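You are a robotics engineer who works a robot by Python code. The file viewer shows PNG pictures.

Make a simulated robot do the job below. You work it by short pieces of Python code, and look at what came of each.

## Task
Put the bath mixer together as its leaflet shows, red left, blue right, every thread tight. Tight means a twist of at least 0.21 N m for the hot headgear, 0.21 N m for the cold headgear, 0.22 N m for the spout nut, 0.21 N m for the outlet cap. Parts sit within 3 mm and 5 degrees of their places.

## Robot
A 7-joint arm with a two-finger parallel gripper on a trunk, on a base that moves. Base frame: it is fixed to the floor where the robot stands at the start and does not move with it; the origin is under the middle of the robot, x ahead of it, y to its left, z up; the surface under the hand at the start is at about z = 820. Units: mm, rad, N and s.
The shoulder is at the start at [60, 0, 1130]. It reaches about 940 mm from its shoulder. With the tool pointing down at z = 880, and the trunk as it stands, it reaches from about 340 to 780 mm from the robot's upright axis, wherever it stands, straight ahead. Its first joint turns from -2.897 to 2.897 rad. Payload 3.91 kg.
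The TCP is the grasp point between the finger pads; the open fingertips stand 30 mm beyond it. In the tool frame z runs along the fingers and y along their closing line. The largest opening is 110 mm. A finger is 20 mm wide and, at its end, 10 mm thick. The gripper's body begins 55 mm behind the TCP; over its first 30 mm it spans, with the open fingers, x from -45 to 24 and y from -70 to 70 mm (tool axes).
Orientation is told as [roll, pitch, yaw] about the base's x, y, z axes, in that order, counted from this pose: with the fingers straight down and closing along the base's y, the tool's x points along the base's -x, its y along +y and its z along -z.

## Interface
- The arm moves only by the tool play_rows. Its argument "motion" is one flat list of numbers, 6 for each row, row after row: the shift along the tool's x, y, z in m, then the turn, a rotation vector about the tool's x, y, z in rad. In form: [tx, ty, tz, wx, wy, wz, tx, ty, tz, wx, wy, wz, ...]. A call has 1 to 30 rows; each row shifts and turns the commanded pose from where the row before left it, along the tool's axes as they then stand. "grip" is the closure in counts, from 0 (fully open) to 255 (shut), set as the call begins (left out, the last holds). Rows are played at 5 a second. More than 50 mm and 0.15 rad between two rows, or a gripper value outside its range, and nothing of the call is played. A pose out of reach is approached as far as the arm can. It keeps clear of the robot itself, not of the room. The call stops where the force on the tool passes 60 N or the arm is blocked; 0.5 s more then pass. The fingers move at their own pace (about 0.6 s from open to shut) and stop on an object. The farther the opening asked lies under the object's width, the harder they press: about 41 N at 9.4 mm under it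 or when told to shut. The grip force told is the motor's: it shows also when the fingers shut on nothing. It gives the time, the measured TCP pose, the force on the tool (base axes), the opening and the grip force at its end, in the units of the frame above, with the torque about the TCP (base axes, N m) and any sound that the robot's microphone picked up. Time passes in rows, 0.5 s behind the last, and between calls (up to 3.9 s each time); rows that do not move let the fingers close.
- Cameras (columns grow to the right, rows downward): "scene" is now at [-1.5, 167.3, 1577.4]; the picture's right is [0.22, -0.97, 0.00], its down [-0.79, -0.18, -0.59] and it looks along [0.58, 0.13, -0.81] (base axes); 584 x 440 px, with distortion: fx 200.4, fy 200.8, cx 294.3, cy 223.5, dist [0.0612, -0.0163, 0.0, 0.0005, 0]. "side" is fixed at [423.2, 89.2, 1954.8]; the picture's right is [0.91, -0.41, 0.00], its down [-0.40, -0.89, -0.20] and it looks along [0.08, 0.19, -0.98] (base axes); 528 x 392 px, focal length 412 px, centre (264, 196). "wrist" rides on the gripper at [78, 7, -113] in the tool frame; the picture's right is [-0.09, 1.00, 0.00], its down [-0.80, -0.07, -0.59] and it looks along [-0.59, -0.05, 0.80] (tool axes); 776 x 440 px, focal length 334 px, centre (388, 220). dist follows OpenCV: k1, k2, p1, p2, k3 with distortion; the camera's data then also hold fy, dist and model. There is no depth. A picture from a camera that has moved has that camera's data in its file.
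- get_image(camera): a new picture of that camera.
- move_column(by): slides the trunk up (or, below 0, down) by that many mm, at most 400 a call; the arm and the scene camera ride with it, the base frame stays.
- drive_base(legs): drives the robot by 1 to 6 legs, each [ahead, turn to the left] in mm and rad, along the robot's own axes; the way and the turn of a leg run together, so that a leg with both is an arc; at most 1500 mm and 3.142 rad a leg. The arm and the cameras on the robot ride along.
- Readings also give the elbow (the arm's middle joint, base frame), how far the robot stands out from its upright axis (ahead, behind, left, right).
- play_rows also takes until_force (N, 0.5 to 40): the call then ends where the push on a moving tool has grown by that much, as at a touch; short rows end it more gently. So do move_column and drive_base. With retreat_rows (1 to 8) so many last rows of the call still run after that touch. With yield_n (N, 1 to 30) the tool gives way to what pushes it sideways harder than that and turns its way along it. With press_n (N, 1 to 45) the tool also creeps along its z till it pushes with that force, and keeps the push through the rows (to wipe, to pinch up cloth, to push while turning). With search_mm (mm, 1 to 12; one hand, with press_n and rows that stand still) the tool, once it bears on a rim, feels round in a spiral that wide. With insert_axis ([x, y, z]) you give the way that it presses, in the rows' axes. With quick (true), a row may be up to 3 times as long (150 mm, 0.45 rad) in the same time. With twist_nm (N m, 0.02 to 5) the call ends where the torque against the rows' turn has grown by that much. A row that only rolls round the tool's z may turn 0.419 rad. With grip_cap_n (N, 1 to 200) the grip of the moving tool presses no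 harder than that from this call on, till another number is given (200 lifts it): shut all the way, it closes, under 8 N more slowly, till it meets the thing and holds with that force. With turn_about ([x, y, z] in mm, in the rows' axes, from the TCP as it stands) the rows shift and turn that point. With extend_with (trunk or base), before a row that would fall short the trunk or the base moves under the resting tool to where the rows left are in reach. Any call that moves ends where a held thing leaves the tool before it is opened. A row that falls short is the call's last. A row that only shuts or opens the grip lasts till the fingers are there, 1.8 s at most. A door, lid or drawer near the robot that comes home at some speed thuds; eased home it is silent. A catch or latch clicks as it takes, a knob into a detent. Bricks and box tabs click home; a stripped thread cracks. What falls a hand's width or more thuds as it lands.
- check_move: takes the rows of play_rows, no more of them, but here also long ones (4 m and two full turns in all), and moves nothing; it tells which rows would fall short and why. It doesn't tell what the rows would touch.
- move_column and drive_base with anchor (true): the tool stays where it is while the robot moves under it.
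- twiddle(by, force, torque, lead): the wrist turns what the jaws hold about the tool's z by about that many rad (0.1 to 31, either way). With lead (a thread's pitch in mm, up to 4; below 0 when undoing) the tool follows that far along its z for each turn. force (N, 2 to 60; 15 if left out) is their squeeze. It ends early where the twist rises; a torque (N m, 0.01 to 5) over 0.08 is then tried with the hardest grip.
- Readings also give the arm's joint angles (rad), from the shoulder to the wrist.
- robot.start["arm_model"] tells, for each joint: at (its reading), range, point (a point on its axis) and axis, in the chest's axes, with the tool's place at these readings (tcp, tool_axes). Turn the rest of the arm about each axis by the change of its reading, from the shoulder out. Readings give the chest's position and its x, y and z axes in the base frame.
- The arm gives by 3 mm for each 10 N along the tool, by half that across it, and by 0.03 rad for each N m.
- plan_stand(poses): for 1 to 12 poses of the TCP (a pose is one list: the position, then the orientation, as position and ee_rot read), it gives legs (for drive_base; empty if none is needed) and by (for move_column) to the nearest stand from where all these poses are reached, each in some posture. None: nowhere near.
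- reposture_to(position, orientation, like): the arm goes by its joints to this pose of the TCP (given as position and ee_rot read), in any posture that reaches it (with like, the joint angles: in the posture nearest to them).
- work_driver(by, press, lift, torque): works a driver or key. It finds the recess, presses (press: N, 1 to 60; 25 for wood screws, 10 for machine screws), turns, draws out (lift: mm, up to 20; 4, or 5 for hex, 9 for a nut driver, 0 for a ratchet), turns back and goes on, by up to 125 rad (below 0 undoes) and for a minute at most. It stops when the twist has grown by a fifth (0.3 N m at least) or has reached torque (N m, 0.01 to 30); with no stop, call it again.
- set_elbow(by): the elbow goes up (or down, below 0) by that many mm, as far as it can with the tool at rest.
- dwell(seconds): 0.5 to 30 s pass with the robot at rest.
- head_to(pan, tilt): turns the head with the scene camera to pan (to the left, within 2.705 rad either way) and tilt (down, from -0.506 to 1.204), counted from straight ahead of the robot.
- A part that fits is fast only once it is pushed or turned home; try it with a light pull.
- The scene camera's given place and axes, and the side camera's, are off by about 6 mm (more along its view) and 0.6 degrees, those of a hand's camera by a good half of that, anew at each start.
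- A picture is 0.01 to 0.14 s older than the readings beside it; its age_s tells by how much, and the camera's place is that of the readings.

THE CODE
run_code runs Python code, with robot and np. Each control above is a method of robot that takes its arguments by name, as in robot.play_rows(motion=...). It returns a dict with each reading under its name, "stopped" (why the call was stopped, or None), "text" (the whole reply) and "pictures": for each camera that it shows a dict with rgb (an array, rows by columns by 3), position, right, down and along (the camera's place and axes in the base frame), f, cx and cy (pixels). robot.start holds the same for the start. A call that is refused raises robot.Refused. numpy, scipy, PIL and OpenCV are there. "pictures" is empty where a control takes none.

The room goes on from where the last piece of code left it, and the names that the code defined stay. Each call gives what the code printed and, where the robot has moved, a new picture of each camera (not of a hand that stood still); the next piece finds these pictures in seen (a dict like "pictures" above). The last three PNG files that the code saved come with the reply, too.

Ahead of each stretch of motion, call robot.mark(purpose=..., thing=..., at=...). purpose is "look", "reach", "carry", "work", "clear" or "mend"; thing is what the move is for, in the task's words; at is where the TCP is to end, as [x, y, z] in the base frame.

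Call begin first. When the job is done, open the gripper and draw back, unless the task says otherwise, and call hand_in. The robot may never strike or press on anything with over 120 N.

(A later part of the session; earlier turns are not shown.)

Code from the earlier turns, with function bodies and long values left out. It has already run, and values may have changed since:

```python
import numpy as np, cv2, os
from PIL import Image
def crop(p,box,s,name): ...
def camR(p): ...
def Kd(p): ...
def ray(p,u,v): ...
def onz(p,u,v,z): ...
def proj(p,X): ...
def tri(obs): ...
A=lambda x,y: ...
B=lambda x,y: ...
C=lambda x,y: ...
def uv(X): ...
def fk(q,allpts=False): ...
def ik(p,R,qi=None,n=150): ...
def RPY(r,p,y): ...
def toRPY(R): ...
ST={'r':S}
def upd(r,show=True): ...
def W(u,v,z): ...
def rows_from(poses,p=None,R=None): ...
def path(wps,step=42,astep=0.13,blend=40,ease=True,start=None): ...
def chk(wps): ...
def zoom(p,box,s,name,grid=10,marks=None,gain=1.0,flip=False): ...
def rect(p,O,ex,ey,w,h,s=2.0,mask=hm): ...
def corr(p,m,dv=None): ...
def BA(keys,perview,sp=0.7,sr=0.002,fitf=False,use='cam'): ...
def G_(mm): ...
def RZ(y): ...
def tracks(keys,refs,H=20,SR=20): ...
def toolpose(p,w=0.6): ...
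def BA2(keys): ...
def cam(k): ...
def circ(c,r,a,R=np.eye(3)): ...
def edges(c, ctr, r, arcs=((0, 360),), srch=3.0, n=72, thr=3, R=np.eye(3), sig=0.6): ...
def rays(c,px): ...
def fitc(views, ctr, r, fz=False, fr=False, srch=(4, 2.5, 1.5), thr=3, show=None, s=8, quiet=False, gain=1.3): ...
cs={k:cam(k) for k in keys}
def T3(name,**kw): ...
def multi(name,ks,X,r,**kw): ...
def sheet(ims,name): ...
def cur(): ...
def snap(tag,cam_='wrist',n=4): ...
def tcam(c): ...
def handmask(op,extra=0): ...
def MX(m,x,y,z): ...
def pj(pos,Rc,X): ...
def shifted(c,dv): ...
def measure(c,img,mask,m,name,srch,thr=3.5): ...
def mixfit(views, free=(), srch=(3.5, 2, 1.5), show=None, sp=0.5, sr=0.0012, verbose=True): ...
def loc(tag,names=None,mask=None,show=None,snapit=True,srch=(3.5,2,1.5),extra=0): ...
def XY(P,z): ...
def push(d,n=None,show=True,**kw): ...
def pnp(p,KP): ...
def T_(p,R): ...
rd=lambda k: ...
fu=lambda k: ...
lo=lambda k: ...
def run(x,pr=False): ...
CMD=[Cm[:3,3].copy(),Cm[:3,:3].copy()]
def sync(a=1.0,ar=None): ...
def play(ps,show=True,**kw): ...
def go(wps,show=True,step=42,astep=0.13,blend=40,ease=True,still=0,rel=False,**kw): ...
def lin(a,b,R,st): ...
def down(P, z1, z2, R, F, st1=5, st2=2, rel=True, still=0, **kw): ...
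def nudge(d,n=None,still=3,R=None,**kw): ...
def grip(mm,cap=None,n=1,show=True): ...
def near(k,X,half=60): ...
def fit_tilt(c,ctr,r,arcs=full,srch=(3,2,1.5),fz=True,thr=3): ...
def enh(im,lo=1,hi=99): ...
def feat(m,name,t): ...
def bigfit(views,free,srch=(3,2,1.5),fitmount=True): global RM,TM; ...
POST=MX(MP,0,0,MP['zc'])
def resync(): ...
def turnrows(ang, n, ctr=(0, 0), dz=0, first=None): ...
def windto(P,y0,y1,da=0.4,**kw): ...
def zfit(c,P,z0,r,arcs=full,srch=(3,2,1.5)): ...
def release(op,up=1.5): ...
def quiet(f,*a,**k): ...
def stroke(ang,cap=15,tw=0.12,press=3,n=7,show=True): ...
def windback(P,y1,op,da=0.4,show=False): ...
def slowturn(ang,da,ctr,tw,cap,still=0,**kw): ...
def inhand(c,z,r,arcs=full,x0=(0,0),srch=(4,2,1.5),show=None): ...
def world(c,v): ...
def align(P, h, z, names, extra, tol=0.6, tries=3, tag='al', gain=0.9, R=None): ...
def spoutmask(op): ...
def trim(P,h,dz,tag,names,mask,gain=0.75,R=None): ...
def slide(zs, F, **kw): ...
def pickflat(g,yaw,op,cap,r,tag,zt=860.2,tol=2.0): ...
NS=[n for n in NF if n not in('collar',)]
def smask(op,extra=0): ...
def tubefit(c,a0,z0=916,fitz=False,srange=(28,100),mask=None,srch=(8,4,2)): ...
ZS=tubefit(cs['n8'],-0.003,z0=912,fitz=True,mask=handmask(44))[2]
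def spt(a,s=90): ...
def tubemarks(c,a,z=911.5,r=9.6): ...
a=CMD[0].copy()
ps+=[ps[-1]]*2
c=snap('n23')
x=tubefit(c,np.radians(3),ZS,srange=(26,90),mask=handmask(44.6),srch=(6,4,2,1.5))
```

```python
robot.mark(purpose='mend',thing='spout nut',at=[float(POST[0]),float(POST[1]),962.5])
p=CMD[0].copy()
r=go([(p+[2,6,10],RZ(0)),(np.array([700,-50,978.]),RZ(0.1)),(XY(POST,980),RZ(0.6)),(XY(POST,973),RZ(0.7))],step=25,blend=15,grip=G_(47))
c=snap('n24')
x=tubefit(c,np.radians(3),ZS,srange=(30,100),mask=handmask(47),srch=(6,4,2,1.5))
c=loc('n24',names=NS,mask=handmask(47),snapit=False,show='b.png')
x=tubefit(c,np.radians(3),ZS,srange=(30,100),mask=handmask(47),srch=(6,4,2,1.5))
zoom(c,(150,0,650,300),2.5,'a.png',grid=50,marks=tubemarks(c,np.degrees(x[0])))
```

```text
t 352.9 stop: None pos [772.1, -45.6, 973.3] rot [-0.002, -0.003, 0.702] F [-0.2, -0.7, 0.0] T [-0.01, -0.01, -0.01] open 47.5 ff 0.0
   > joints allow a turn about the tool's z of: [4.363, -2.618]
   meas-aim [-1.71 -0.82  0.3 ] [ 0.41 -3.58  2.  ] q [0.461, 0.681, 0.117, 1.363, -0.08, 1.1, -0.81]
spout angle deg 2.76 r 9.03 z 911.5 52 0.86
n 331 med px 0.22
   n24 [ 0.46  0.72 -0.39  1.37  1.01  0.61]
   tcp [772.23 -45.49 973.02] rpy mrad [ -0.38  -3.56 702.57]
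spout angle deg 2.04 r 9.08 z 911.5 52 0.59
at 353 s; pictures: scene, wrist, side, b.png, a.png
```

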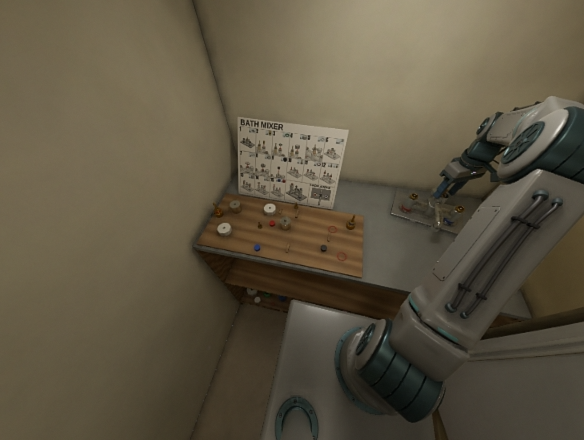

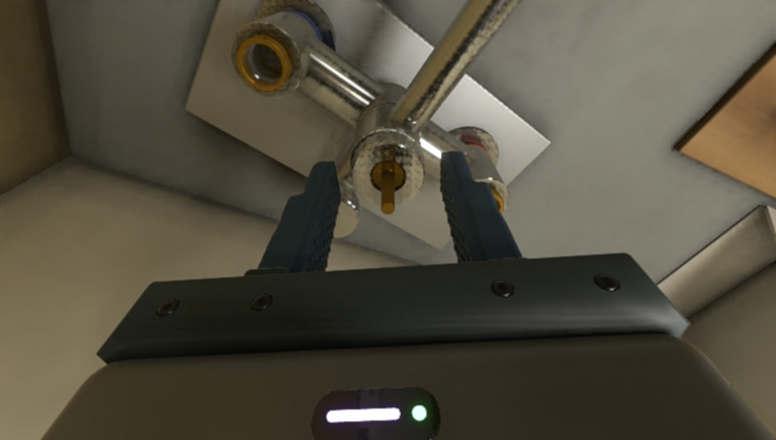

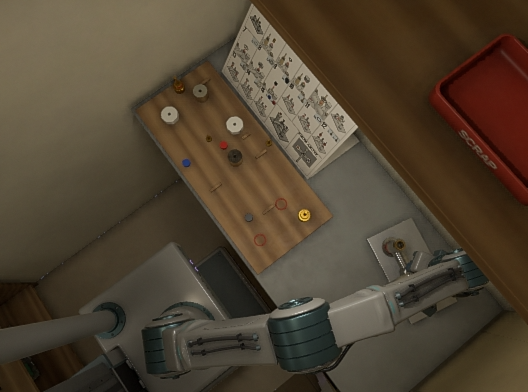

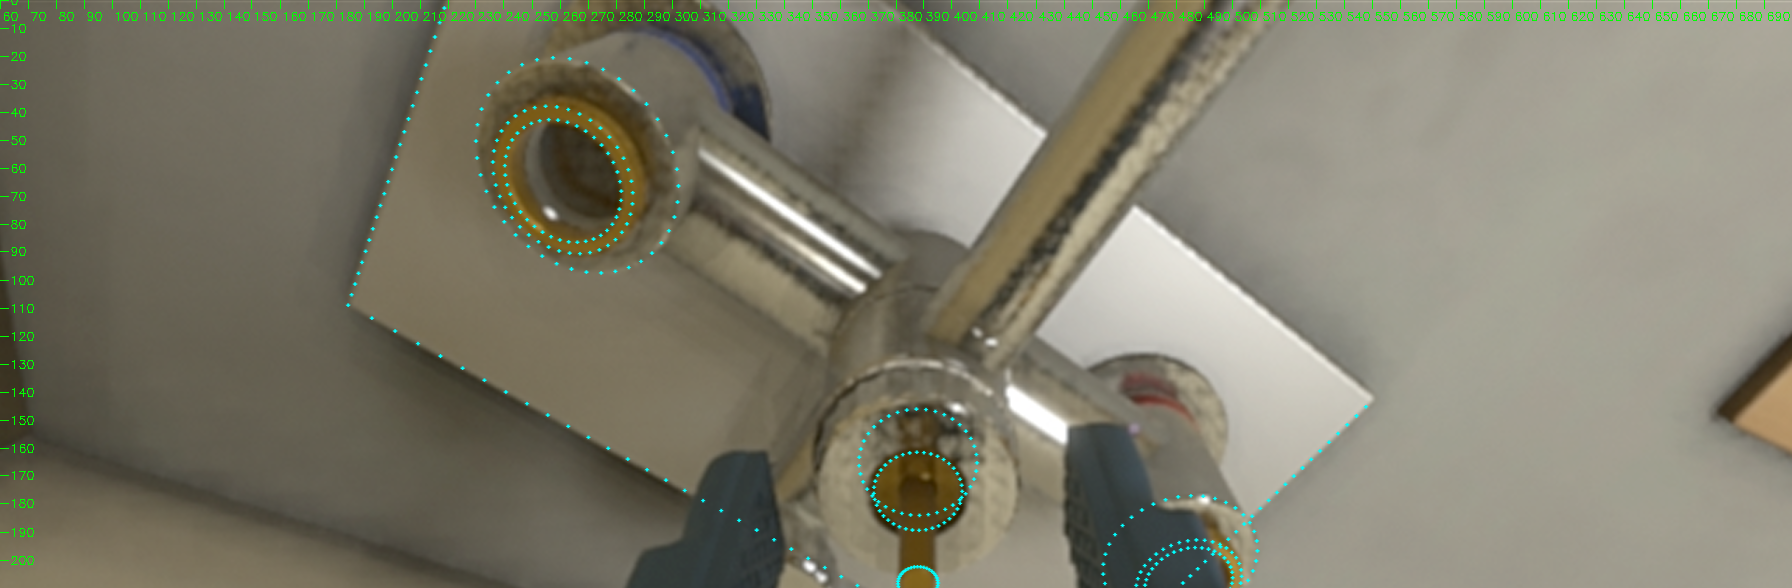

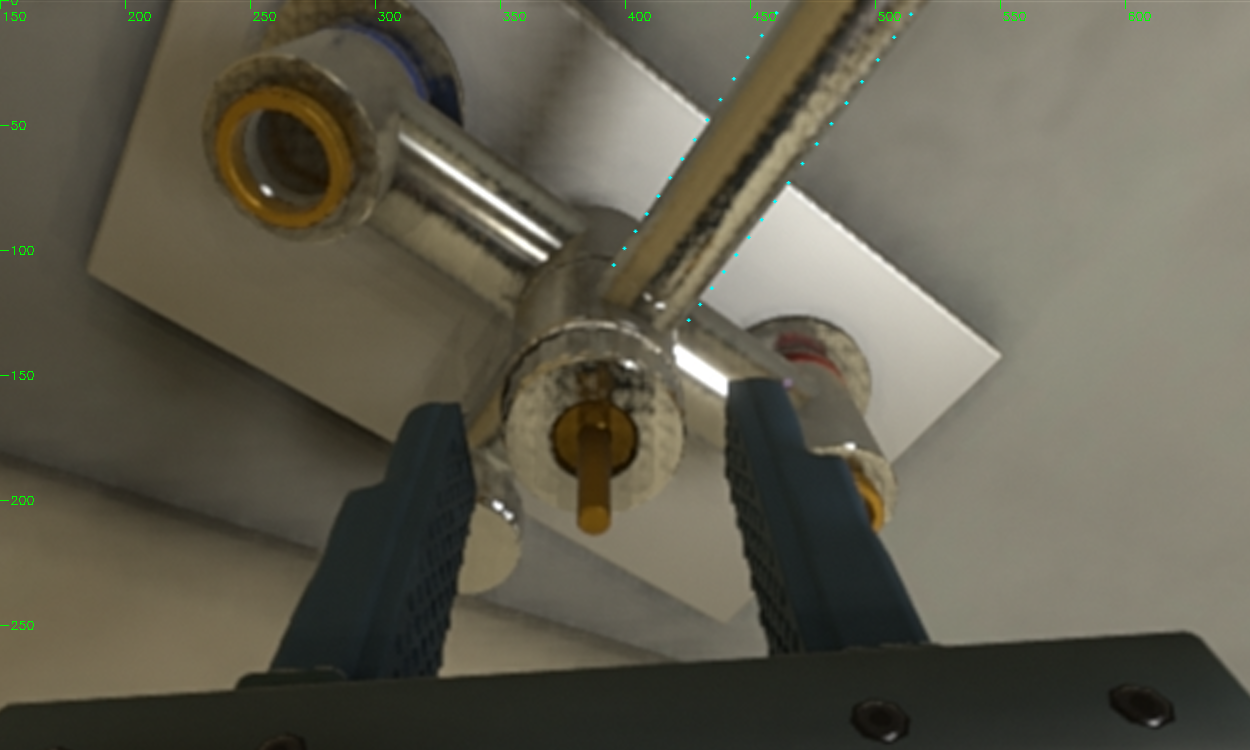

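```python
c,e=trim(XY(POST,962.5),np.zeros(3),962.5-cur()[0][2],'n25',NS,handmask(47),gain=0.8)
```

```text
off [-0.15 -0.91 -0.14] tcp [773.66 -45.68 962.36] F [-0.3, -0.9, 0.0] rpy [ -0.71  -3.06 699.35]
at 354 s; pictures: scene, wrist, side
```

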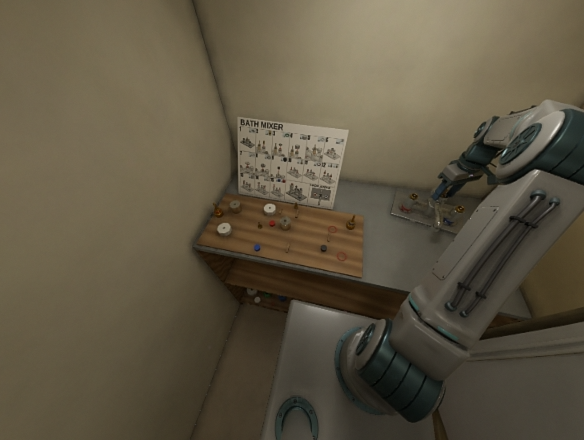

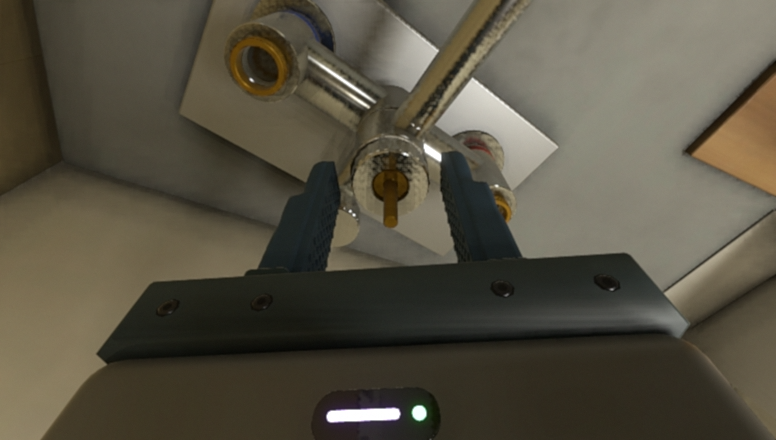

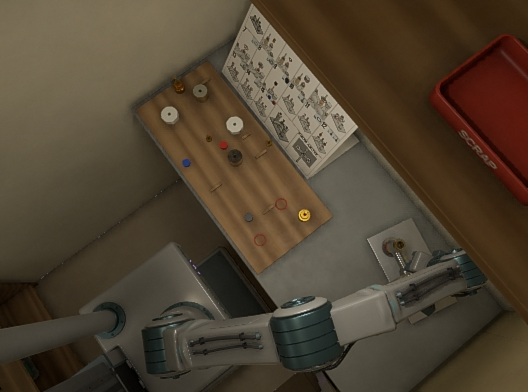

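```python
robot.mark(purpose='work',thing='spout nut',at=[float(POST[0]),float(POST[1]),962.3])
nudge([0.1,0.6,0],n=1,still=1,grip=255,grip_cap_n=30)
print(ST['r']['torque'])
r=slowturn(0.96,0.04,(0,0),0.33,30)
c=snap('n26'); x=tubefit(c,np.radians(0),ZS,srange=(30,100),mask=handmask(34),srch=(6,4,2,1.5))
c=loc('n26',names=NS,mask=handmask(34),snapit=False); x=tubefit(c,np.radians(0),ZS,srange=(30,100),mask=handmask(34),srch=(6,4,2,1.5))
zoom(c,(150,0,650,300),2.5,'a.png',grid=50,marks=tubemarks(c,np.degrees(x[0])))
```

```text
t 355.4 stop: None pos [772.0, -45.1, 962.3] rot [0.0, -0.002, 0.698] F [-3.3, -0.7, 0.3] T [0.02, 0.02, -0.05] open 33.4 ff 24.2
   > joints allow a turn about the tool's z of: [4.363, -2.618]
[0.02, 0.02, -0.05]
t 361.9 stop: None pos [772.5, -44.7, 962.2] rot [0.001, 0.003, -0.251] F [-0.6, -0.3, 0.4] T [-0.02, -0.02, 0.26] open 33.4 ff 24.1
   > joints allow a turn about the tool's z of: [3.491, -3.665]
spout angle deg -2.86 r 7.48 z 911.5 42 0.58
n 476 med px 0.27
   n26 [ 0.5   0.35  1.34 -0.55  0.28  1.6 ]
   tcp [773.66 -44.85 963.65] rpy mrad [   0.83    3.68 -249.1 ]
spout angle deg -2.67 r 7.79 z 911.5 41 0.36
at 362 s; pictures: scene, wrist, side, a.png
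```

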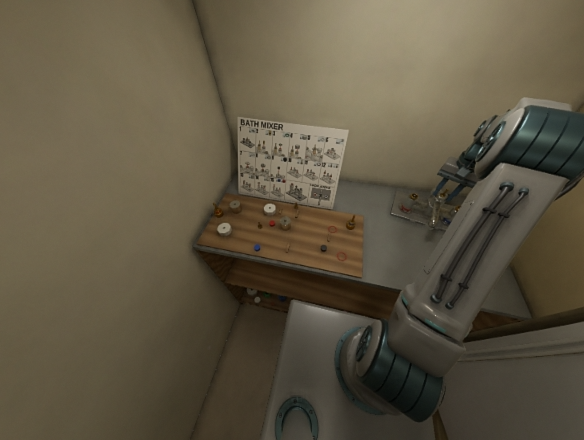

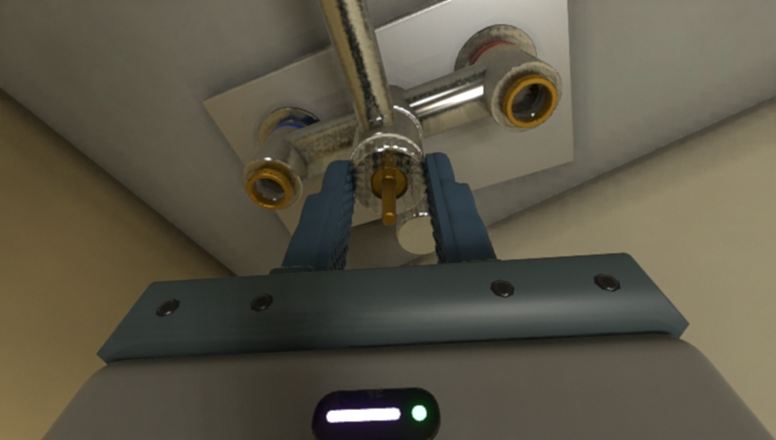

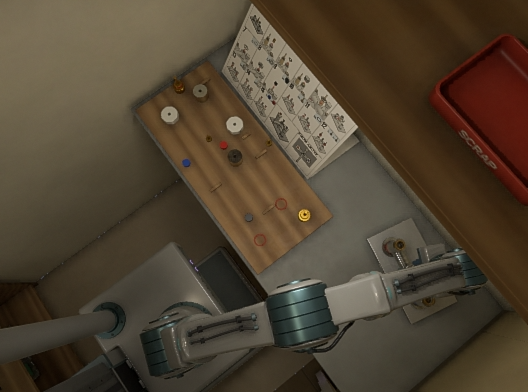

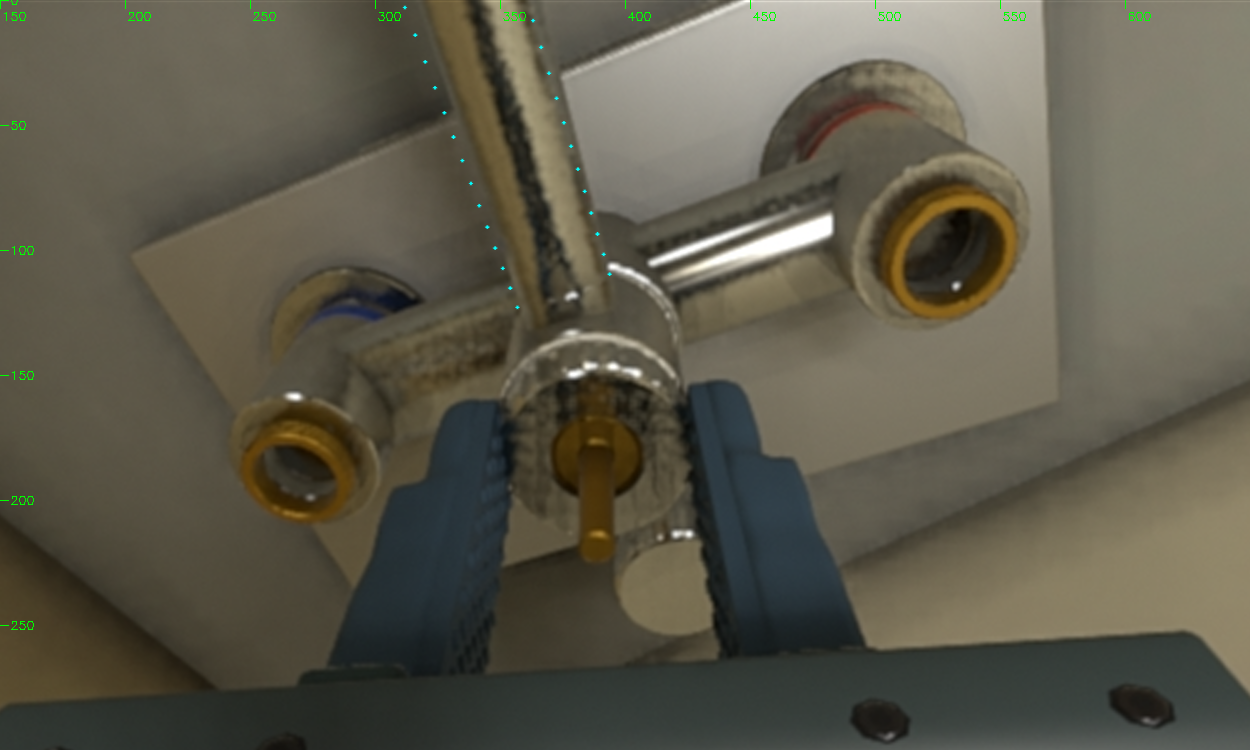

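```python
c=cs['n26']
ims=[zoom(c,(290,0,420,140),4,None,grid=20,marks=tubemarks(c,a),gain=1.3) for a in (0,-2,-4)]
Image.fromarray(np.hstack(ims)).save('a.png')
c=cs['n25']
ims=[zoom(c,(390,0,540,140),4,None,grid=20,marks=tubemarks(c,a),gain=1.3) for a in (3,1.5,0)]
Image.fromarray(np.hstack(ims)).save('b.png')
```

```text
at 362 s; pictures: a.png, b.png
```

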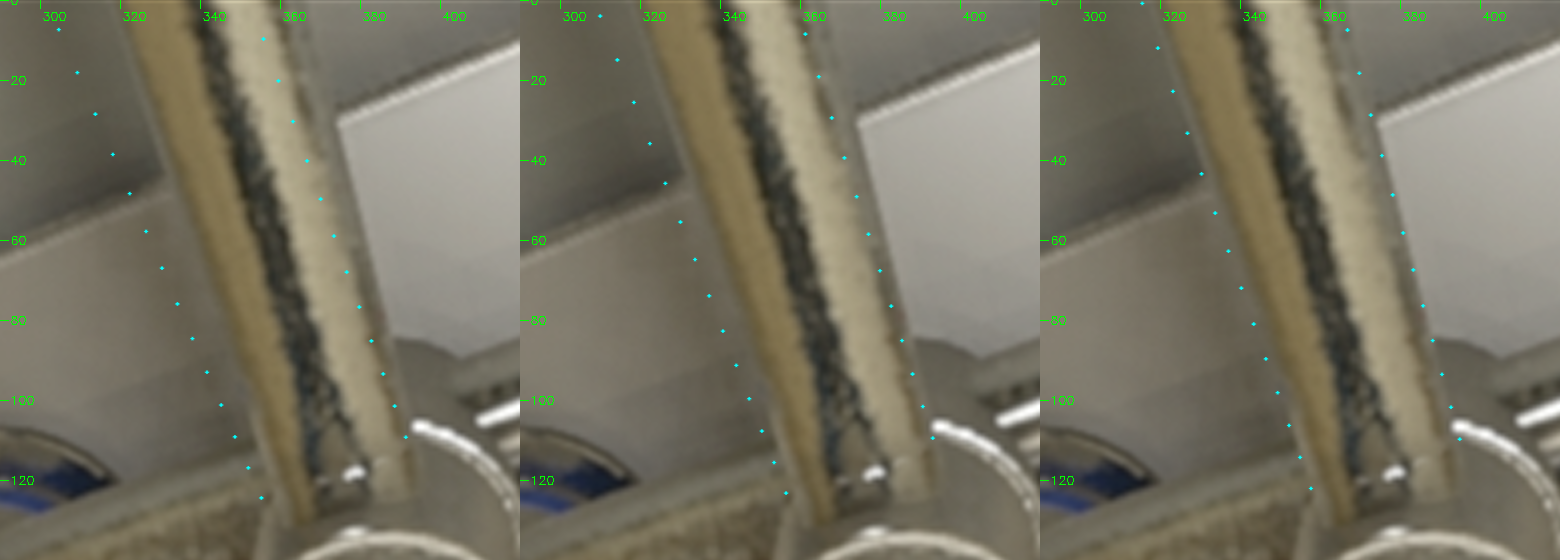

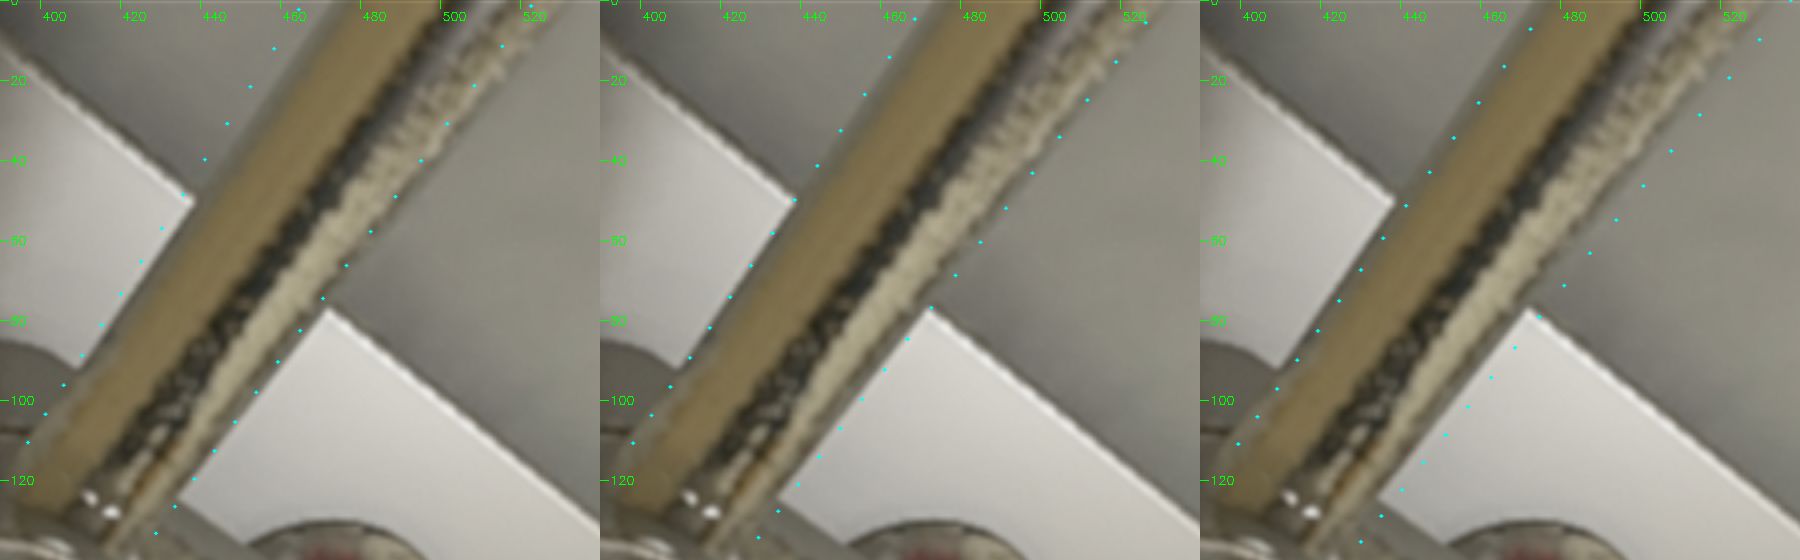

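```python
robot.mark(purpose='mend',thing='spout nut',at=[float(POST[0]),float(POST[1]),962.3])
r=upd(robot.play_rows(motion=[0.,0.,0.,0.,0.,-0.06]*10,grip=255,grip_cap_n=30))
c=snap('n27'); c=loc('n27',names=NS,mask=handmask(34),snapit=False)
ims=[zoom(c,(350,0,490,140),4,None,grid=20,marks=tubemarks(c,a,r=9.3),gain=1.3) for a in (0,-2,-4)]
Image.fromarray(np.hstack(ims)).save('a.png')
```

```text
t 364.2 stop: None pos [773.8, -43.2, 964.0] rot [0.002, 0.003, 0.339] F [-0.6, 0.6, 0.9] T [-0.02, -0.09, -0.09] open 33.4 ff 23.9
   > joints allow a turn about the tool's z of: [4.014, -2.967]
n 482 med px 0.26
   n27 [-0.41 -0.81 -0.37 -0.25  0.38 -0.05]
   tcp [773.91 -44.72 963.54] rpy mrad [  0.96   4.63 339.04]
at 364 s; pictures: scene, wrist, side, a.png
```

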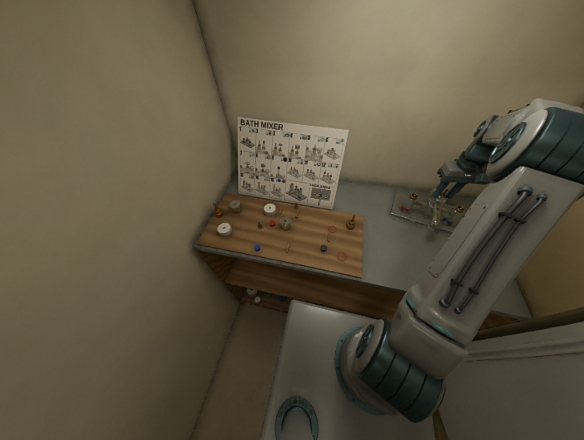

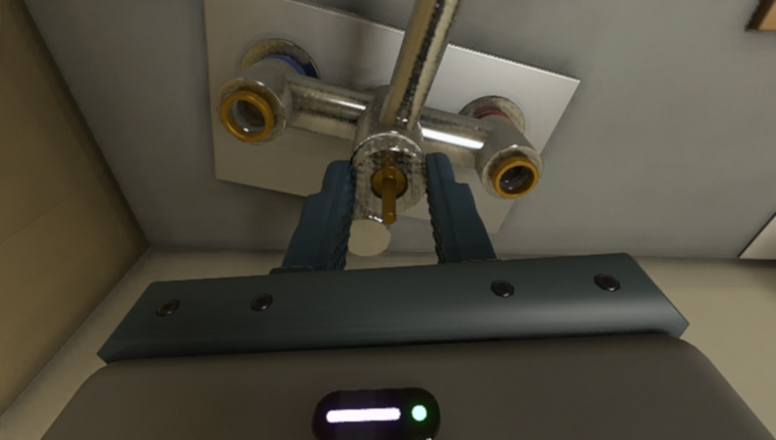

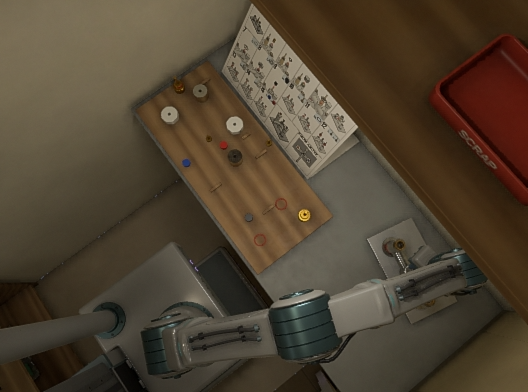

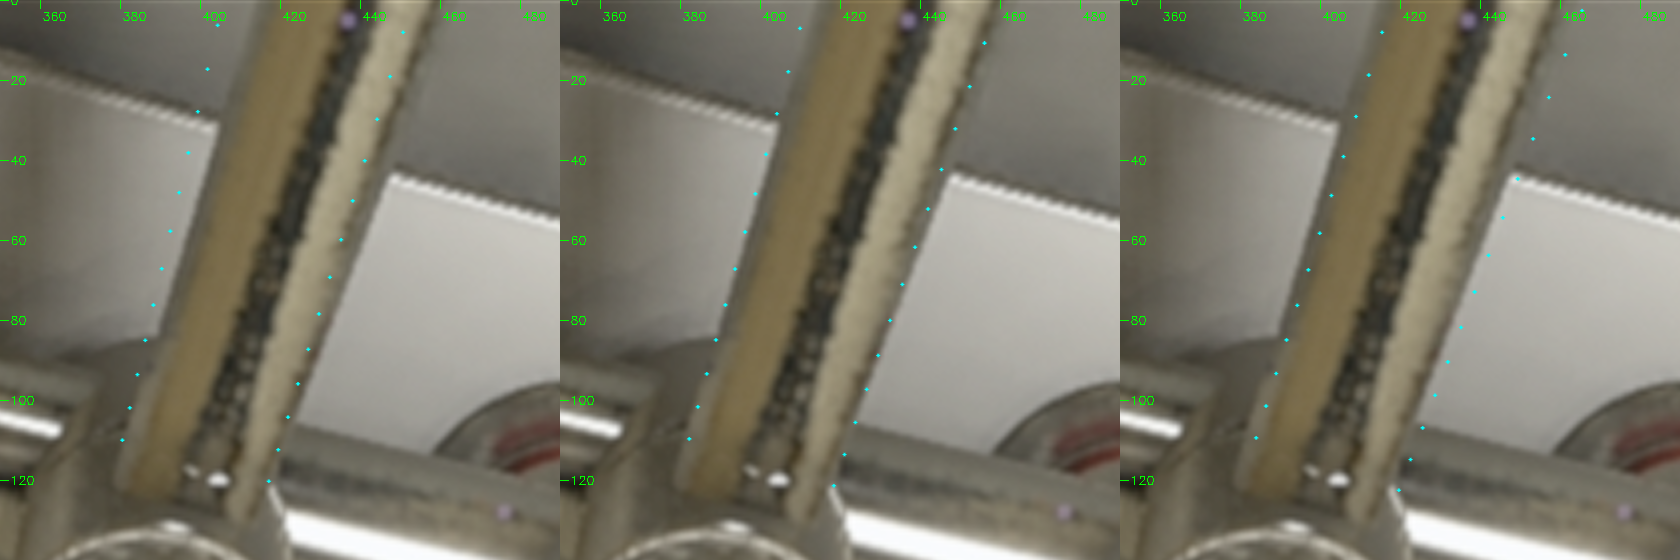

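```python
CMD[0],CMD[1]=cur()
robot.mark(purpose='mend',thing='spout',at=[678,-69,937])
p=CMD[0].copy()
nudge([0,0,0],n=1,still=0,grip=G_(45),show=False)
r=go([(XY(POST,980),RZ(0.3)),(np.array([680,-47,975.]),RZ(0.05)),(np.array([678,-48,937.]),RZ(0.05))],step=28,blend=18,grip=G_(45))
a=CMD[0].copy(); y=cur()[0][1]; b=a+[0,-55-y,0]; d=a+[0,-69.5-y,0]
ps=lin(a,b,CMD[1],4)+lin(b,d,CMD[1],2.5); ps+=[ps[-1]]*2
r=play(ps,until_force=18)
c=snap('n28'); print(c['tcp'])
ims=[zoom(c,(350,60,470,280),4,None,grid=20,marks=tubemarks(c,a,r=9.3),gain=1.3) for a in (3,5,7)]
Image.fromarray(np.hstack(ims)).save('a.png')
```

```text
t 366.5 stop: None pos [677.6, -47.7, 935.9] rot [-0.004, -0.005, 0.051] F [-0.4, 0.3, -0.3] T [0.01, 0.0, -0.02] open 45.2 ff 0.1
   > joints allow a turn about the tool's z of: [4.189, -3.665]
   meas-aim [-0.4  0.3 -1.1] [-3.74 -5.2   0.99] q [0.394, 0.504, -0.038, 1.791, 0.023, 0.84, -0.269]
t 368.8 stop: None pos [677.3, -65.9, 937.2] rot [0.002, -0.005, 0.058] F [-3.0, 7.1, 0.2] T [0.13, 0.05, 0.09] open 46.1 ff 3.9
   > mean force: [-2.73, 7.35, 0.08]
   > joints allow a turn about the tool's z of: [4.189, -3.491]
[677.87 -65.89 937.04]
at 369 s; pictures: scene, wrist, side, a.png
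```

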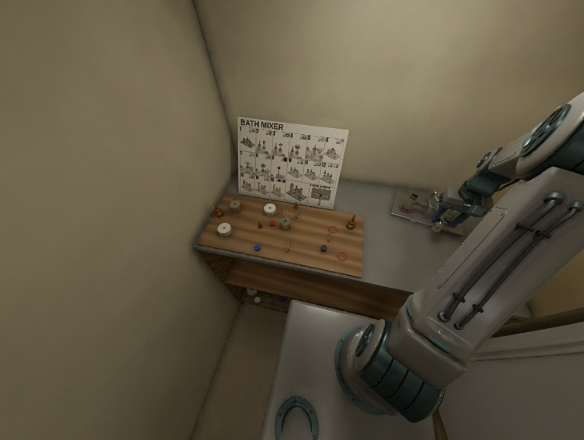

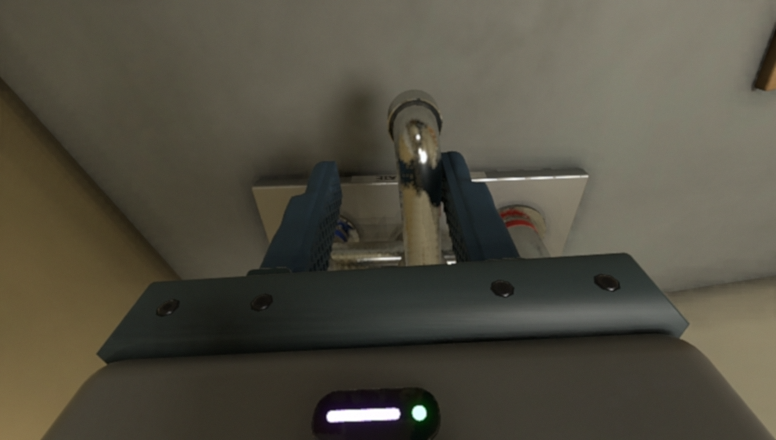

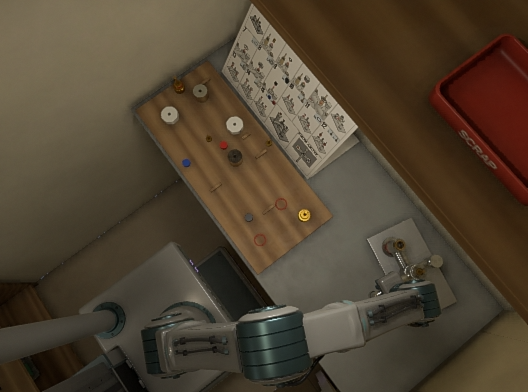

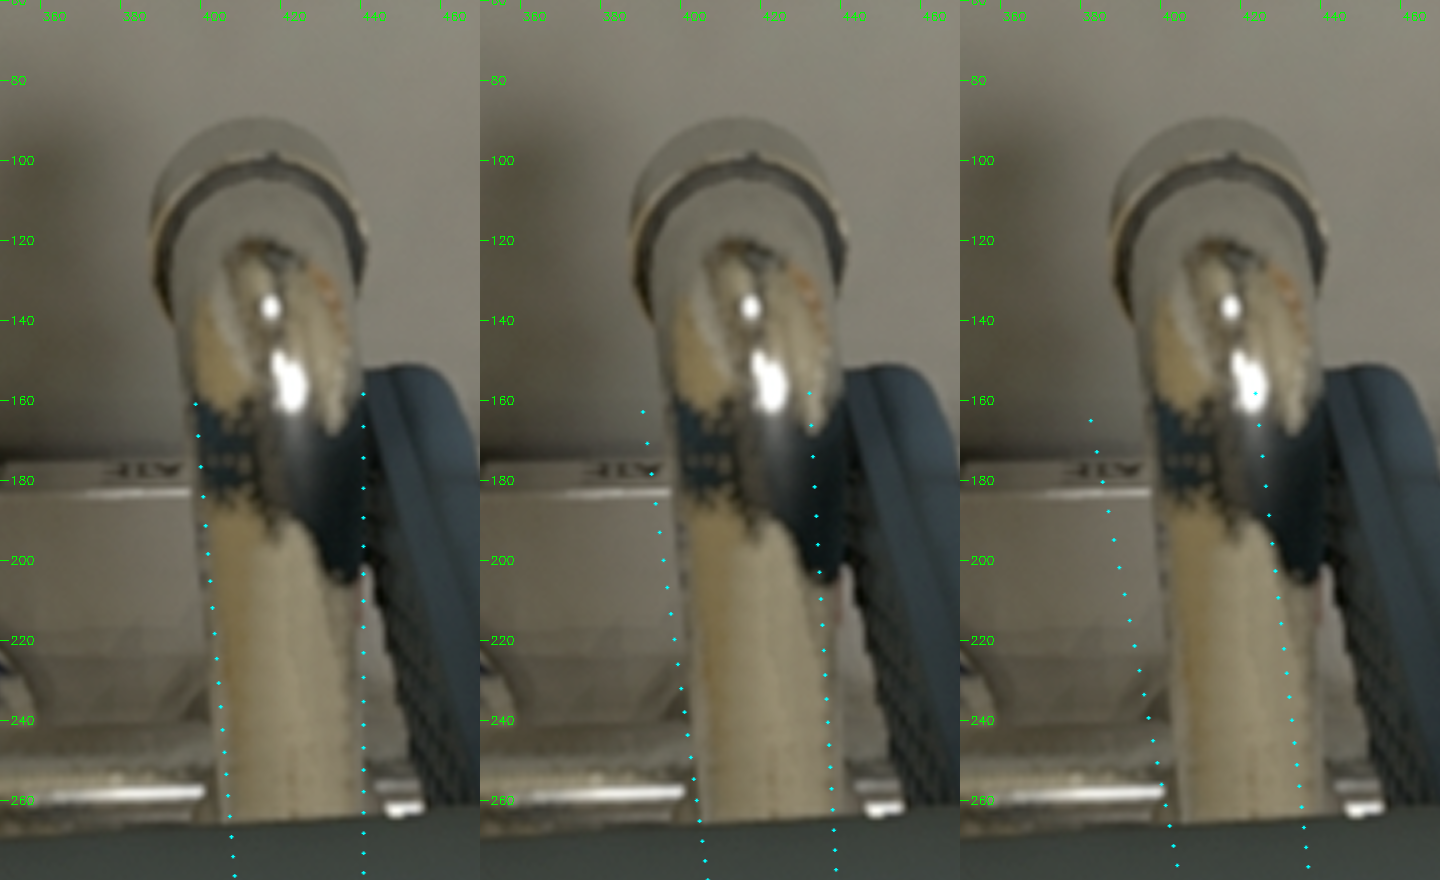

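```python
r=nudge([0,-5.2,0],n=2,still=2,until_force=14)
c=snap('n29'); print(c['tcp'])
ims=[zoom(c,(350,60,470,280),3,None,grid=20,marks=tubemarks(c,a,r=9.3),gain=1.3) for a in (5,6,7)]
Image.fromarray(np.hstack(ims)).save('a.png')
robot.mark(purpose='mend',thing='spout nut',at=[float(POST[0]),float(POST[1]),963])
p=CMD[0].copy()
r=go([(p+[2,7,10],RZ(0.05)),(np.array([700,-54,978.]),RZ(0.15)),(XY(POST,980)+[1,0.5,0],RZ(0.6)),(XY(POST,973)+[1,0.5,0],RZ(0.7))],step=25,blend=15,grip=G_(46))
c=loc('n30',names=NS,mask=handmask(46))
c,e=trim(XY(POST,963),np.zeros(3),963-cur()[0][2],'n31',NS,handmask(46),gain=0.8)
ims=[zoom(c,(380,0,530,140),4,None,grid=20,marks=tubemarks(c,a,r=9.3),gain=1.3) for a in (4,5.5,7)]
Image.fromarray(np.hstack(ims)).save('b.png')
```

```text
t 369.8 stop: None pos [678.5, -71.6, 937.0] rot [0.003, -0.003, 0.06] F [-2.8, 7.2, -0.4] T [0.1, 0.03, 0.12] open 46.2 ff 3.4
   > mean force: [-3.59, 8.31, -0.27]
   > joints allow a turn about the tool's z of: [4.189, -3.491]
[677.56 -71.88 937.45]
t 371.9 stop: None pos [774.7, -44.1, 972.9] rot [-0.003, -0.001, 0.702] F [0.0, -0.7, 0.9] T [-0.01, 0.01, -0.01] open 45.3 ff 0.0
   > joints allow a turn about the tool's z of: [4.363, -2.618]
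   meas-aim [-0.11  0.18 -0.1 ] [-1.65 -2.7   2.  ] q [0.454, 0.689, 0.108, 1.349, -0.079, 1.107, -0.813]
n 340 med px 0.21
   n30 [ 0.52 -0.41 -0.14  0.74  0.84 -0.19]
   tcp [775.25 -44.43 972.57] rpy mrad [ -1.38  -0.89 704.4 ]
   off [-0.22 -0.58 -0.79] tcp [773.59 -45.36 962.21] F [-0.2, 0.5, -0.8] rpy [ -0.07  -0.   702.08]
at 373 s; pictures: scene, wrist, side, a.png, b.png
```

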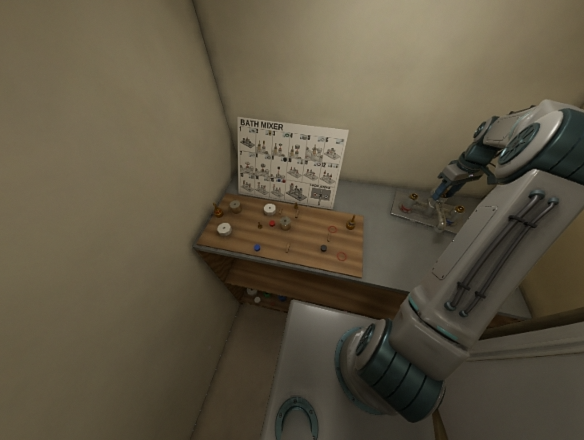

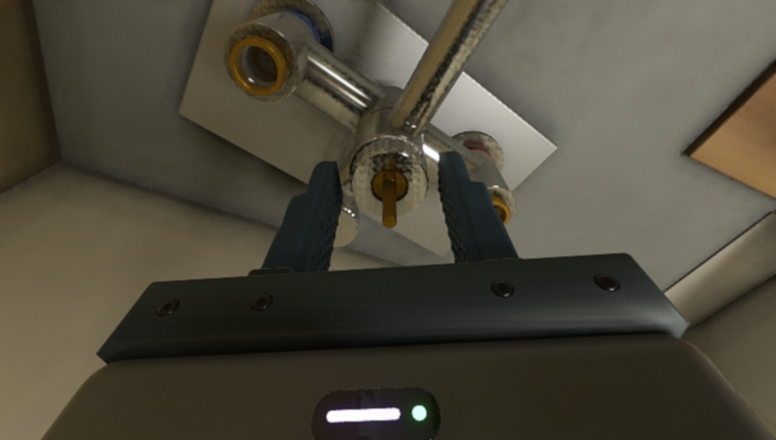

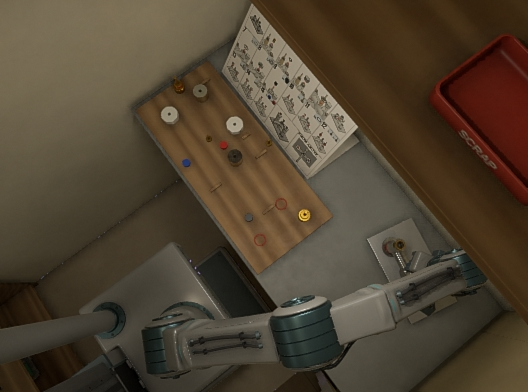

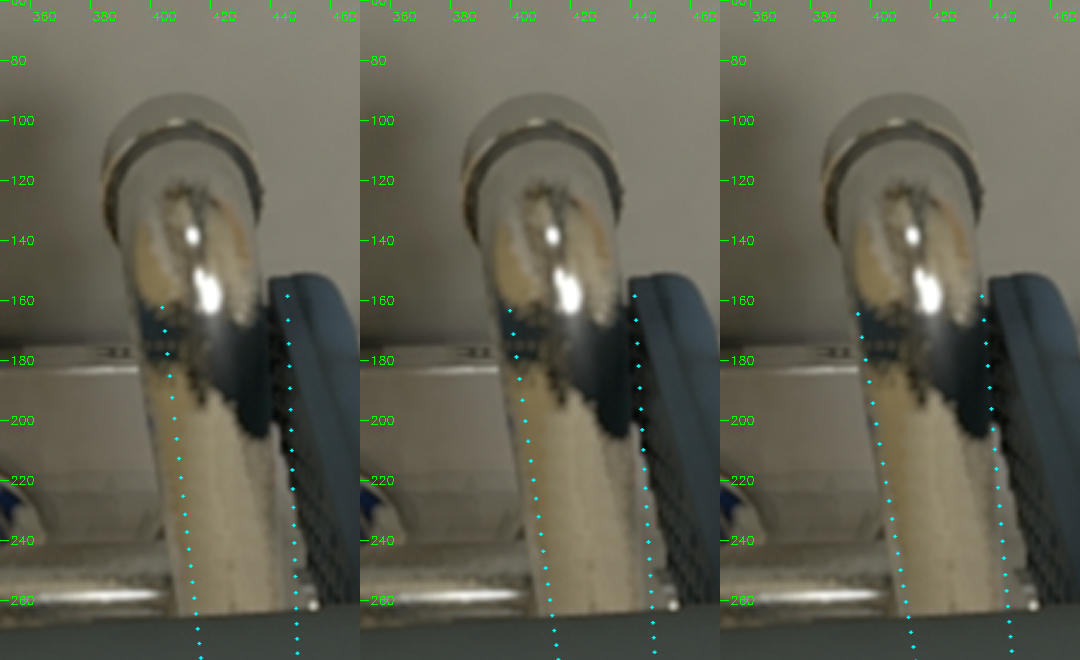

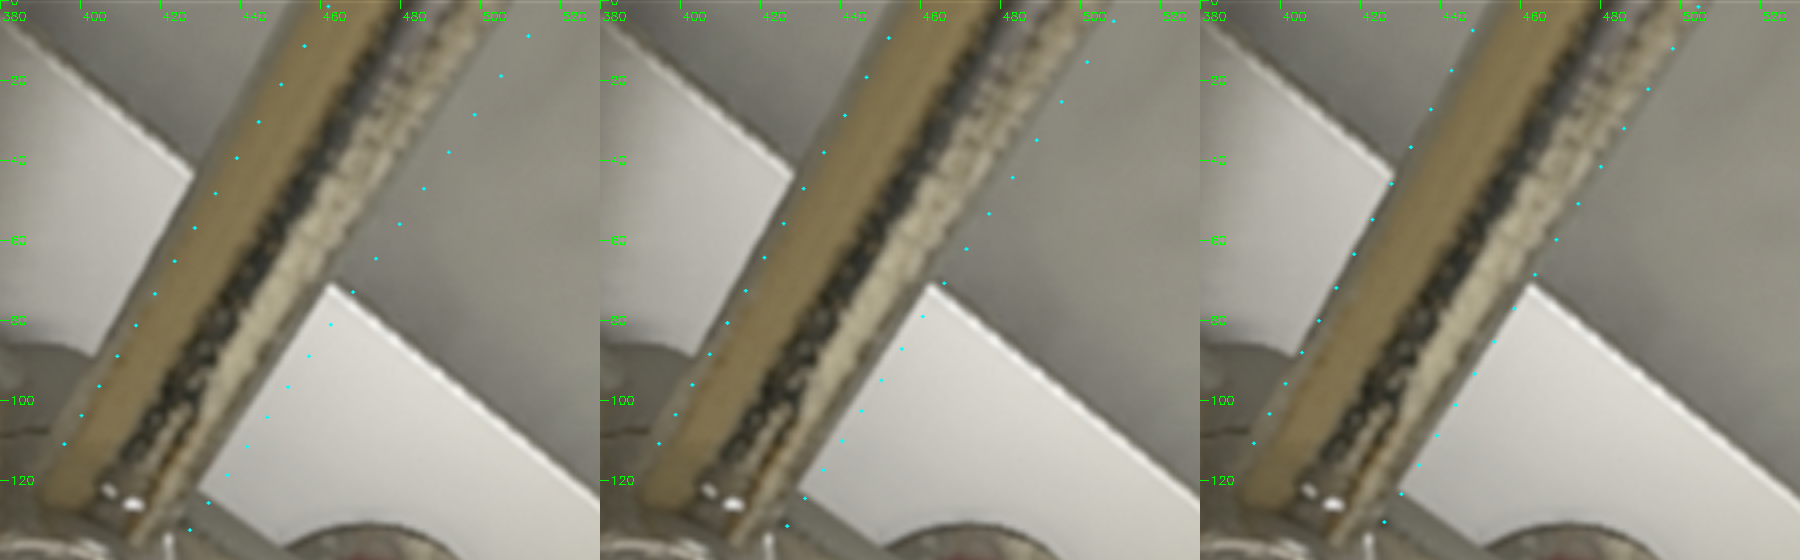

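```python
robot.mark(purpose='work',thing='spout nut',at=[float(POST[0]),float(POST[1]),962.5])
nudge([0.1,0.4,0.3],n=1,still=1,grip=255,grip_cap_n=30)
r=slowturn(0.8,0.04,(0,0),0.45,30)
c=loc('n32',names=NS,mask=handmask(34))
ims=[zoom(c,(310,0,440,140),4,None,grid=20,marks=tubemarks(c,a,r=9.3),gain=1.3) for a in (0,2,4)]
Image.fromarray(np.hstack(ims)).save('b.png')
```

```text
t 374.1 stop: None pos [774.8, -43.7, 963.7] rot [-0.005, -0.001, 0.7] F [3.5, 0.9, 0.0] T [0.08, 0.07, 0.05] open 34.0 ff 27.7
   > joints allow a turn about the tool's z of: [4.363, -2.618]
t 378.6 stop: None pos [774.3, -44.0, 963.6] rot [0.0, -0.003, -0.088] F [-4.4, -2.3, 0.0] T [-0.02, 0.04, 0.21] open 33.4 ff 25.6
   > joints allow a turn about the tool's z of: [3.665, -3.491]
n 526 med px 0.27
   n32 [-0.34 -0.74  0.02  0.24  1.83  2.63]
   tcp [773.5  -44.82 963.15] rpy mrad [  0.72   0.12 -84.76]
at 379 s; pictures: scene, wrist, side, b.png
```

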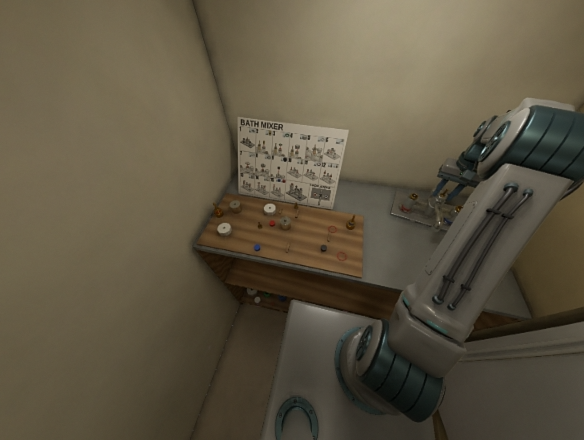

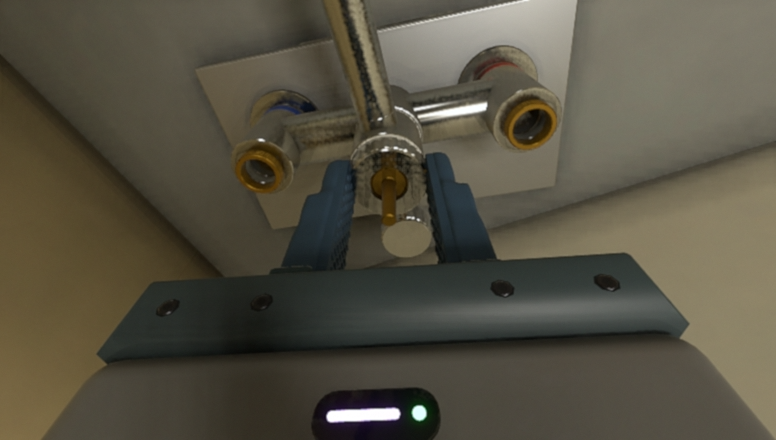

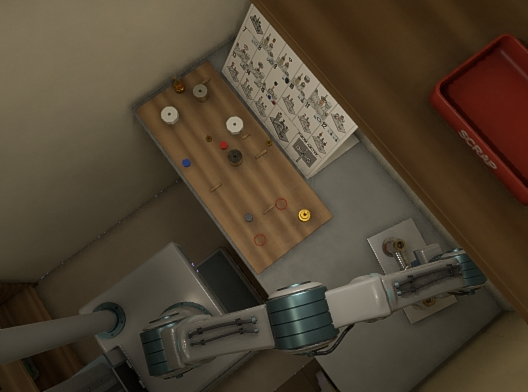

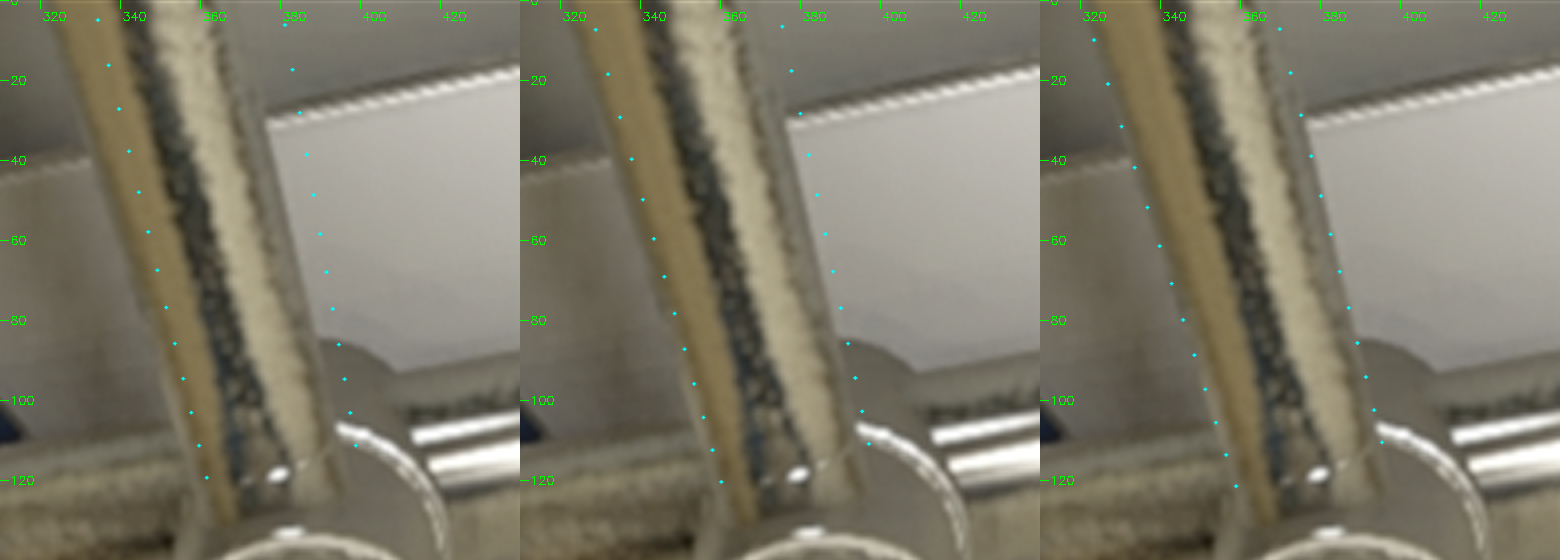

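```python
r=slowturn(0.48,0.04,(0,0),0.27,35)
c=loc('n33',names=NS,mask=handmask(34))
ims=[zoom(c,(240,0,410,160),3.5,None,grid=20,marks=tubemarks(c,a,r=9.3),gain=1.3) for a in (-1.5,0,1.5)]
Image.fromarray(np.hstack(ims)).save('b.png')
```

```text
t 383.6 stop: None pos [774.3, -43.9, 963.5] rot [0.002, -0.002, -0.573] F [-2.1, 0.7, -1.3] T [0.1, -0.11, 0.13] open 33.4 ff 32.3
   > joints allow a turn about the tool's z of: [3.142, -4.014]
n 390 med px 0.21
   n33 [-0.03 -0.37  0.44 -0.6   0.95  0.18]
   tcp [773.35 -44.67 963.28] rpy mrad [   1.94   -2.36 -572.01]
at 384 s; pictures: scene, wrist, side, b.png
```

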